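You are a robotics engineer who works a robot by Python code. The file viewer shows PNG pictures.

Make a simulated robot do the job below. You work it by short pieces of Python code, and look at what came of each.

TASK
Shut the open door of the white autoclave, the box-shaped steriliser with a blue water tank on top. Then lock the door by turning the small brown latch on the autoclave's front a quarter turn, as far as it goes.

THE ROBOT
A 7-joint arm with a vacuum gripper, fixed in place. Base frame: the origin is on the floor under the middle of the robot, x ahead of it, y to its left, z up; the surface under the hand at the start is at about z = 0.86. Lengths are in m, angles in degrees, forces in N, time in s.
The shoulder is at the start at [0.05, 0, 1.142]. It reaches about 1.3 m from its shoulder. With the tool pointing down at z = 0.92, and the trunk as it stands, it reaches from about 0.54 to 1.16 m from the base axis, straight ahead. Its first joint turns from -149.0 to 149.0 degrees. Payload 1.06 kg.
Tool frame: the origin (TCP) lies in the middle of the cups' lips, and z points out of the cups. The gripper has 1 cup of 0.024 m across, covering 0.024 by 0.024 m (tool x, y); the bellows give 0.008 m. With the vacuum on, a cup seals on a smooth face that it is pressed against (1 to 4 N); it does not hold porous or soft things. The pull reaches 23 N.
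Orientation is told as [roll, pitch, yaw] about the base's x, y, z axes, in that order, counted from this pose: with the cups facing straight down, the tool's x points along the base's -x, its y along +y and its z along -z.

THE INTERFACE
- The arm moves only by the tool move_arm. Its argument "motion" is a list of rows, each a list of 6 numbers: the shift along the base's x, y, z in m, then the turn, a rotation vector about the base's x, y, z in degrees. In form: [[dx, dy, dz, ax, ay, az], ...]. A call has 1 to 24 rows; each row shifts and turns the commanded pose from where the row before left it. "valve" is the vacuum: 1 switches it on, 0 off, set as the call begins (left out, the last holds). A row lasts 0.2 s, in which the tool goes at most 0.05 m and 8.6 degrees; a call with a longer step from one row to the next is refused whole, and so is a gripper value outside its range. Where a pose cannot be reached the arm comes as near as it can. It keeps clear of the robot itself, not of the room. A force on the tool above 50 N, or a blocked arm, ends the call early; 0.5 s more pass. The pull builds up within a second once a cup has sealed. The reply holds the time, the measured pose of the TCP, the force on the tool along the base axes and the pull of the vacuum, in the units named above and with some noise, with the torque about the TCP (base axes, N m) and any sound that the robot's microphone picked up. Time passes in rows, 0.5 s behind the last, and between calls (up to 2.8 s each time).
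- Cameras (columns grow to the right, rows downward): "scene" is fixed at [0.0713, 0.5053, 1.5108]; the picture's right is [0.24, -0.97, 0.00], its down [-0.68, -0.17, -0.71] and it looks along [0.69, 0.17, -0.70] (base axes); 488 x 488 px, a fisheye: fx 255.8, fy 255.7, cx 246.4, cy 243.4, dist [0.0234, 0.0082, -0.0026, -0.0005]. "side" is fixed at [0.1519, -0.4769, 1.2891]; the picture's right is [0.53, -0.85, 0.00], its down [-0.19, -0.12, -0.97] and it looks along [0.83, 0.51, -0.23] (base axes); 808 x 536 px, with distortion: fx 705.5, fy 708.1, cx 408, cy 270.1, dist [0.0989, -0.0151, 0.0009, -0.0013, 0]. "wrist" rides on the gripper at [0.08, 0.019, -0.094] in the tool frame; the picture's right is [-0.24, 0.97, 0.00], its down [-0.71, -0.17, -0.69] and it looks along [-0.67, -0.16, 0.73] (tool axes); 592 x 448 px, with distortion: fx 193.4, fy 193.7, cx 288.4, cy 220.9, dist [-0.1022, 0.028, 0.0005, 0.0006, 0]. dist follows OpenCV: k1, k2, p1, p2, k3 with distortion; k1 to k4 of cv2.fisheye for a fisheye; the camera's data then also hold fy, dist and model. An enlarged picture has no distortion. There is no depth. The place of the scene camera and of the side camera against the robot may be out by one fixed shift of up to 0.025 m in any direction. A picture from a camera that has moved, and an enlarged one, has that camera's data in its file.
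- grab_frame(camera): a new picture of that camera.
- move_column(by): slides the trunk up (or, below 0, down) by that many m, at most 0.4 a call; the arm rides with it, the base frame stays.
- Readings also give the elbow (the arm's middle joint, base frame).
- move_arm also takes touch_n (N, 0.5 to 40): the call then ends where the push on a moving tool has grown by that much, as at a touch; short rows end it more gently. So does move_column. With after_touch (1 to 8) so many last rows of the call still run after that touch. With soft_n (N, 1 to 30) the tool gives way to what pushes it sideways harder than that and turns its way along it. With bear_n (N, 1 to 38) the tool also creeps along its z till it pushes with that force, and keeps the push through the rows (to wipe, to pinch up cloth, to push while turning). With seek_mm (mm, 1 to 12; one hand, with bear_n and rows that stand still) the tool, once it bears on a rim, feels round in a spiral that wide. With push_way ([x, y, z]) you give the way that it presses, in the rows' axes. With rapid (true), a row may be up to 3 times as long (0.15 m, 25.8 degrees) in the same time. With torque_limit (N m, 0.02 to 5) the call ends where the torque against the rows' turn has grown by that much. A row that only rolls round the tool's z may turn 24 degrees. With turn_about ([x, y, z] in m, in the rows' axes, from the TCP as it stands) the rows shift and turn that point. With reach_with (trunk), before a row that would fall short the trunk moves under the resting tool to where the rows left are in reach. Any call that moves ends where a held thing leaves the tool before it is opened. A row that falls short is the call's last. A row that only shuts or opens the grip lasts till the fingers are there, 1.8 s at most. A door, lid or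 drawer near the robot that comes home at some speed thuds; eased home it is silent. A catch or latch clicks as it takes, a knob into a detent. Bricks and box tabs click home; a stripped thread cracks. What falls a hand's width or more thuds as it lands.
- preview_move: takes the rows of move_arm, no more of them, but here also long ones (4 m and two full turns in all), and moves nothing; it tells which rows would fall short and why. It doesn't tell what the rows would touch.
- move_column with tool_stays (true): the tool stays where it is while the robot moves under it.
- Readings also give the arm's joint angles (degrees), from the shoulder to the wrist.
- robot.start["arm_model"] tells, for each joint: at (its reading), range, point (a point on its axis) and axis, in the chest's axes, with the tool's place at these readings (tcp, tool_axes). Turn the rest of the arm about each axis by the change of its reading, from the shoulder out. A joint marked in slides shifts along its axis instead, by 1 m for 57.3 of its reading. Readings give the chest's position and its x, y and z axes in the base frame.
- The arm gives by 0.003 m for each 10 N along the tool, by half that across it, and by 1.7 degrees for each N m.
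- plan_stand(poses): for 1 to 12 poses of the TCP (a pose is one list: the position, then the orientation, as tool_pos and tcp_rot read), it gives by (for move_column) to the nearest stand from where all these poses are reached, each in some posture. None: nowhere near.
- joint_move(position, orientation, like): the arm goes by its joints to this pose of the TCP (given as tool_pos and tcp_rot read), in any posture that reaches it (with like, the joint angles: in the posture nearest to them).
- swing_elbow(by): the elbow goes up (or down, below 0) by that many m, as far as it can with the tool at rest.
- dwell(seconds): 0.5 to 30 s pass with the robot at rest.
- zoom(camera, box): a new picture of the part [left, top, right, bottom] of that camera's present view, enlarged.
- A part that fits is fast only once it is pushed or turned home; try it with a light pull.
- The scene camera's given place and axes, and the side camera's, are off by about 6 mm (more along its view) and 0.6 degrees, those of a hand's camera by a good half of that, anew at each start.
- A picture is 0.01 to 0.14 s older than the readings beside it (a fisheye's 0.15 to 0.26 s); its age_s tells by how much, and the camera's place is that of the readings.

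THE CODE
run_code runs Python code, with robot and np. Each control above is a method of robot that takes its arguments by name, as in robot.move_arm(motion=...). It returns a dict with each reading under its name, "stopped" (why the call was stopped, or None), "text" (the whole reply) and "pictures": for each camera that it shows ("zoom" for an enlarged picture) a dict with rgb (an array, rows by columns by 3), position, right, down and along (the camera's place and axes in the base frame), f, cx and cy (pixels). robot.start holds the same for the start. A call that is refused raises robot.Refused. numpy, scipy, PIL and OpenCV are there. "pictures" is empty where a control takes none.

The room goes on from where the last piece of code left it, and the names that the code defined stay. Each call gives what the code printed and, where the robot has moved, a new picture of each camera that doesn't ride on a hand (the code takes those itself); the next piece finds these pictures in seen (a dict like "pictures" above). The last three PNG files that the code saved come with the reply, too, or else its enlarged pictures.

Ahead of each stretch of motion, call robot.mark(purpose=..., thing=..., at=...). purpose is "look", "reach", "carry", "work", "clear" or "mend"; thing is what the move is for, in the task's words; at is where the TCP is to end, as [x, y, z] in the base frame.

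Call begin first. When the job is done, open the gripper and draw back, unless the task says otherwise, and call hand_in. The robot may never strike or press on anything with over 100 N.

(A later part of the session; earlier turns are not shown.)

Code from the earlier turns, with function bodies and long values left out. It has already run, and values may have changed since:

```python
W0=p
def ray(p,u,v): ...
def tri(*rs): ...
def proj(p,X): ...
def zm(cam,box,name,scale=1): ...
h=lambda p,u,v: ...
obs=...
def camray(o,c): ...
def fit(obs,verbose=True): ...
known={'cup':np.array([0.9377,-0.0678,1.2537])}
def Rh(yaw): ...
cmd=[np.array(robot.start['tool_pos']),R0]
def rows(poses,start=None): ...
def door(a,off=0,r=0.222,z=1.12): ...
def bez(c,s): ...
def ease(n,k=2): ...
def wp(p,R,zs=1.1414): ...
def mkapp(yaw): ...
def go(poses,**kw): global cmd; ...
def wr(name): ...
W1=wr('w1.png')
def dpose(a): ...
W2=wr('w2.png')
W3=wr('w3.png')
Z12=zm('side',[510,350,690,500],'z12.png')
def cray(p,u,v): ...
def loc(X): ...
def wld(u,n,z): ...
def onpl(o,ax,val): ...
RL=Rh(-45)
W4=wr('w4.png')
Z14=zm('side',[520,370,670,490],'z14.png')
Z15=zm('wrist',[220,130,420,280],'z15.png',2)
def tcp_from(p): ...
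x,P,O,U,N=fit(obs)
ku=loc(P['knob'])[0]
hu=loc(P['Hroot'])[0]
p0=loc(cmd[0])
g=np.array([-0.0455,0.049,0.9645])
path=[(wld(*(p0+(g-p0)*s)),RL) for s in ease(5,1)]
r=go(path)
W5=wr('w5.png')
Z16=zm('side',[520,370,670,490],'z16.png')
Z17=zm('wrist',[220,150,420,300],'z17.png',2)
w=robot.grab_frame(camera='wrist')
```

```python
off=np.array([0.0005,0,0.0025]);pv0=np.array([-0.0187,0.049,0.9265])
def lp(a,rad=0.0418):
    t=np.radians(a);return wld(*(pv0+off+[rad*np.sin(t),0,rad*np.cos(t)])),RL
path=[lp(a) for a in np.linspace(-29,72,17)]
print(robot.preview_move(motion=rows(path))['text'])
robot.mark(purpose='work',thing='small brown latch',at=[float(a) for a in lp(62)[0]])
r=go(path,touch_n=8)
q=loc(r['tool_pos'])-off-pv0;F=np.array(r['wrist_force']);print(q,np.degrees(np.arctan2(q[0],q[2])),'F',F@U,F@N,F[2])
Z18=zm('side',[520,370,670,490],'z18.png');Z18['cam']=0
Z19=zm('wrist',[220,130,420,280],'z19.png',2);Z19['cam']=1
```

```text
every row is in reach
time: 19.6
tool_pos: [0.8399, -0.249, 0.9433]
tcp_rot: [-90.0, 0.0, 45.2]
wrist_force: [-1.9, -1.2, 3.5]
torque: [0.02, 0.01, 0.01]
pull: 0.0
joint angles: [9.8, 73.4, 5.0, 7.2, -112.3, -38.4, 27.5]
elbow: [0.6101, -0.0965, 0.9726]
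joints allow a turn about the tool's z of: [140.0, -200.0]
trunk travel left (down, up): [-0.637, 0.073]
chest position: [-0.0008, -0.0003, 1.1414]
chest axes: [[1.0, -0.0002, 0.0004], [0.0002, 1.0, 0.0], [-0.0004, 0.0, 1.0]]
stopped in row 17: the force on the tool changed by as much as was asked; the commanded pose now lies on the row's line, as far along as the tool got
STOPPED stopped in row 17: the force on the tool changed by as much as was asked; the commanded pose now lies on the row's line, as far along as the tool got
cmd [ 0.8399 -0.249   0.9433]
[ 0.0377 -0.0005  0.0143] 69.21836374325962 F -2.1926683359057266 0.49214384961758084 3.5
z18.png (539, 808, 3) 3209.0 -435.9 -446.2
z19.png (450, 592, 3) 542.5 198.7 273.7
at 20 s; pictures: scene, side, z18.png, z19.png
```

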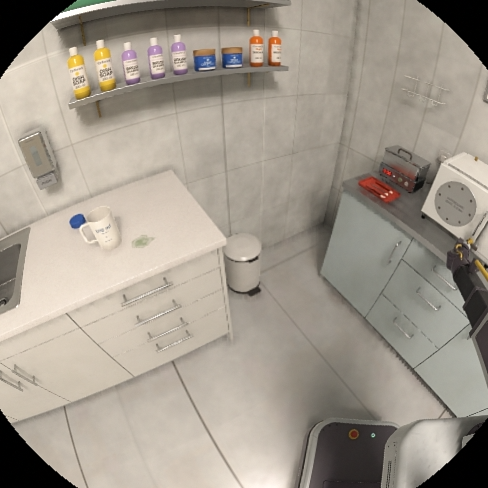

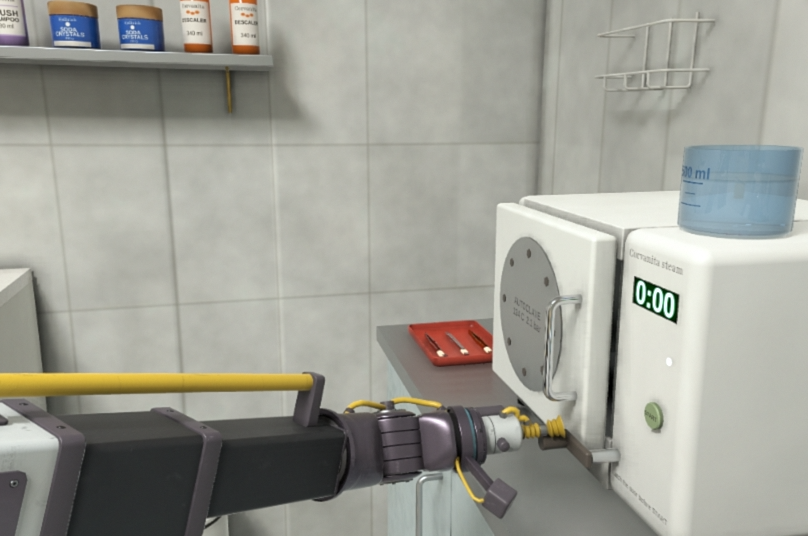

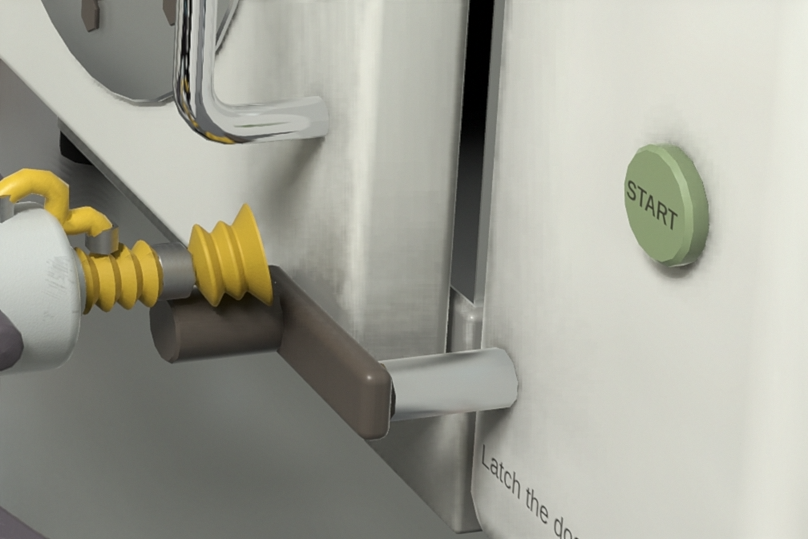

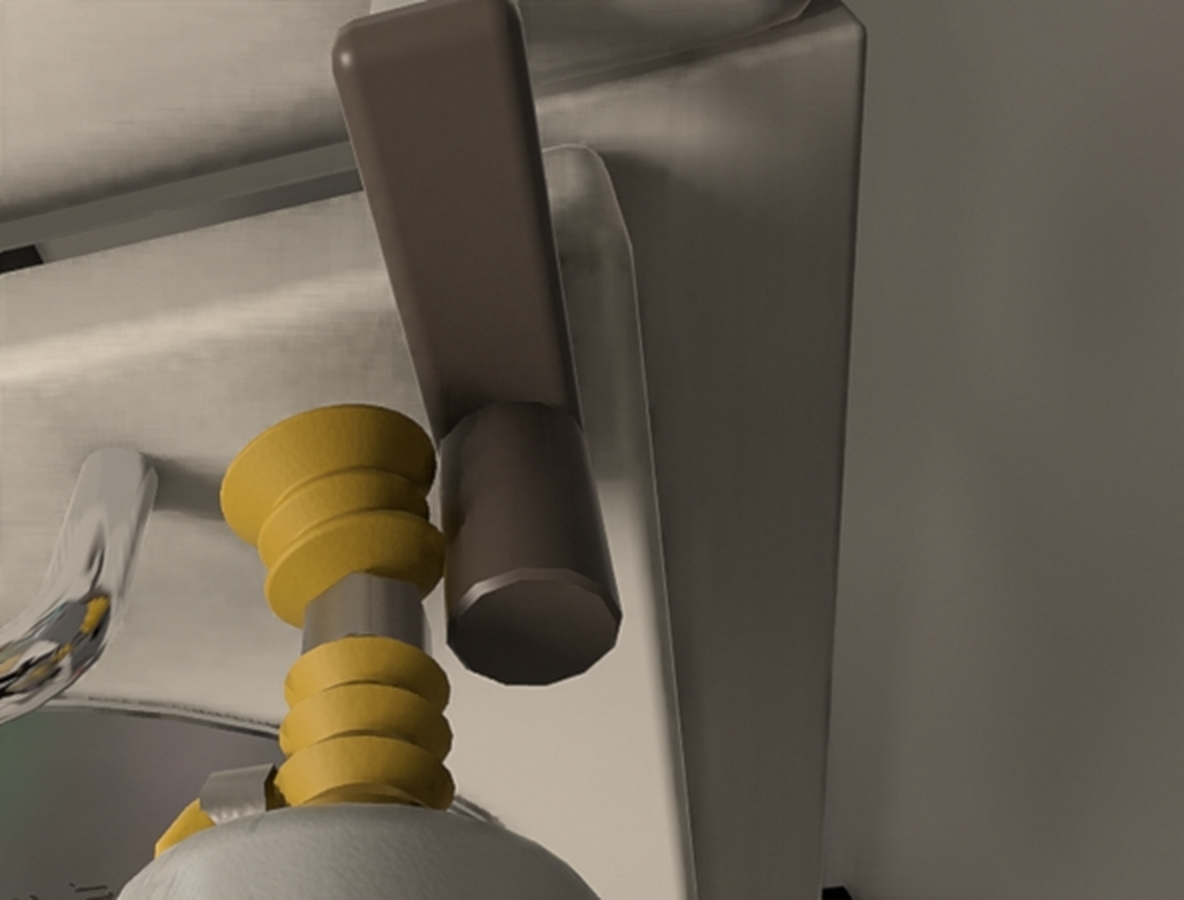

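```python
def ang(a,b):
    d=b-a;return np.degrees(np.arctan2(d[0],d[2]))
k=onpl(h(Z19,535,632),N,0.070);print(k,ang(pv0,k))
print(ang(onpl(h(Z19,340,100),N,0.038),onpl(h(Z19,428,410),N,0.038)),ang(onpl(h(Z19,524,40),N,0.038),onpl(h(Z19,578,400),N,0.038)))
print(loc(tri(cray(*h(Z19,535,632)),cray(Z18,164,326))[0]))
print(ang(onpl((Z18,362,434),N,0.039),onpl((Z18,278,351),N,0.039)))
```

```text
[0.026  0.07   0.9271] 89.18201786895592
90.58058799738636 89.83539346146193
[0.0246 0.0706 0.9268]
90.48585914080995
at 20 s; pictures: none, as the robot has not moved
```

```python
p0=loc(cmd[0])
ds=[(-0.002,0.001,0.004),(-0.003,0.005,0.008),(-0.004,0.015,0.010),(-0.005,0.032,0.012),(-0.006,0.055,0.019),(-0.007,0.078,0.031),(-0.008,0.097,0.044),(-0.008,0.108,0.053),(-0.008,0.112,0.056)]
path=[(wld(*(p0+d)),cmd[1]) for d in ds]
pv=robot.preview_move(motion=rows(path))['text'];print(pv);assert 'every row' in pv
robot.mark(purpose='clear',thing='small brown latch',at=[float(a) for a in path[-1][0]])
r=go(path,valve=0)
Z20=zm('side',[520,370,670,490],'z20.png');Z20['cam']=0
W6=wr('w6.png')
```

```text
every row is in reach
time: 21.7
tool_pos: [0.7555, -0.1761, 0.9992]
tcp_rot: [-89.9, 0.0, 45.2]
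wrist_force: [-0.1, -0.2, -0.3]
torque: [0.02, 0.01, -0.03]
pull: 0.1
joint angles: [4.1, 76.0, 2.0, 4.2, -105.6, -42.7, 20.8]
elbow: [0.5211, -0.0338, 1.0269]
joints allow a turn about the tool's z of: [150.0, -190.0]
trunk travel left (down, up): [-0.637, 0.073]
chest position: [-0.0004, -0.0003, 1.1414]
chest axes: [[1.0, -0.0001, 0.0], [0.0001, 1.0, 0.0], [0.0, 0.0, 1.0]]
cmd [ 0.7551 -0.1754  0.9993]
z20.png (539, 808, 3) 3209.0 -435.9 -446.2
at 22 s; pictures: scene, side, z20.png, w6.png
```

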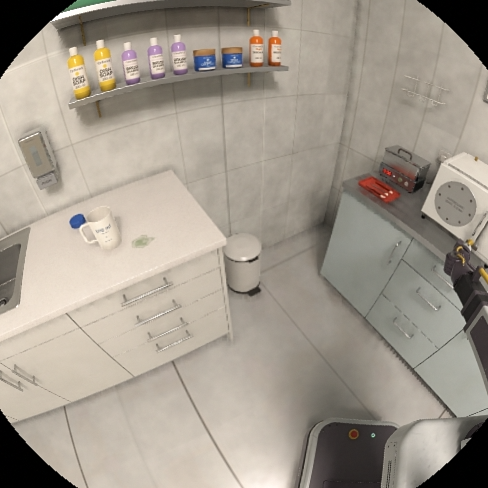

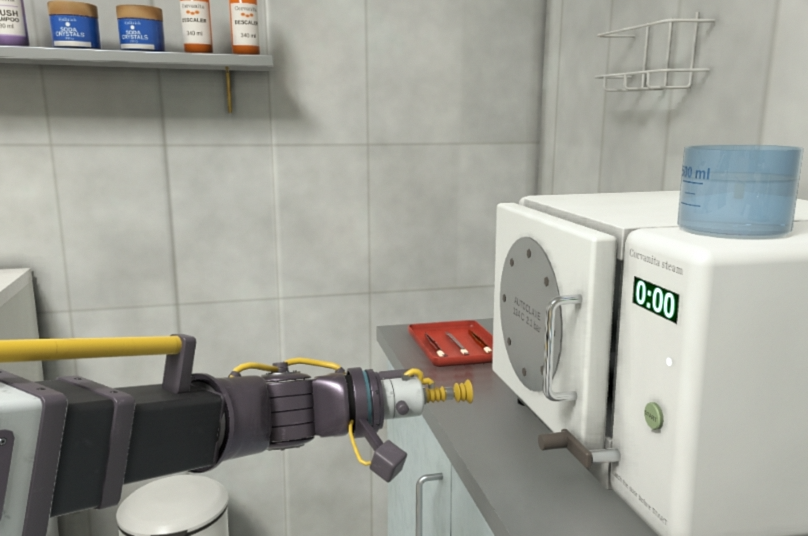

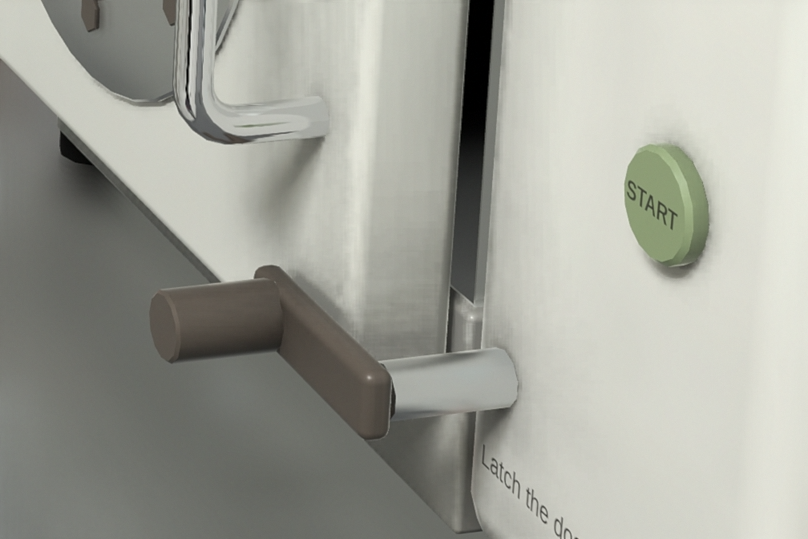

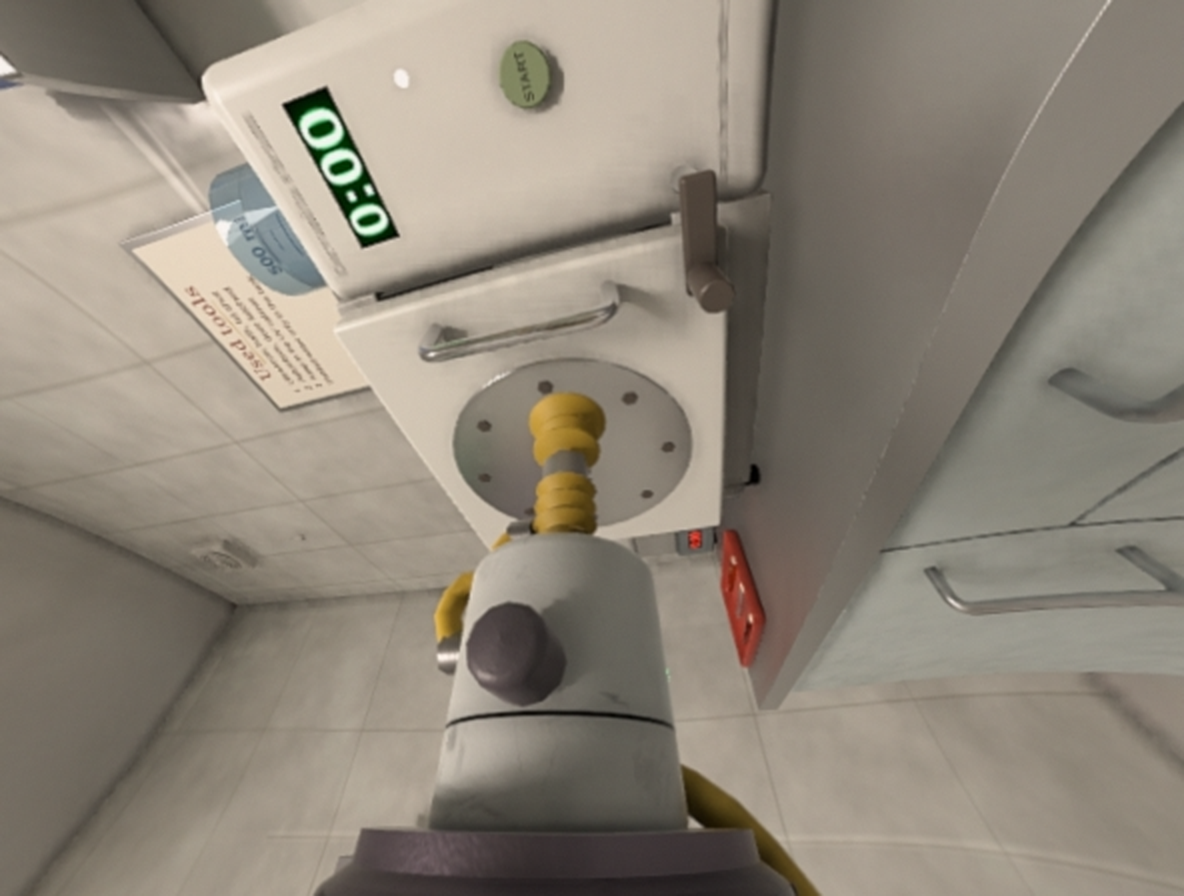

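Request:
hand_in()

```text
Handed in.
```

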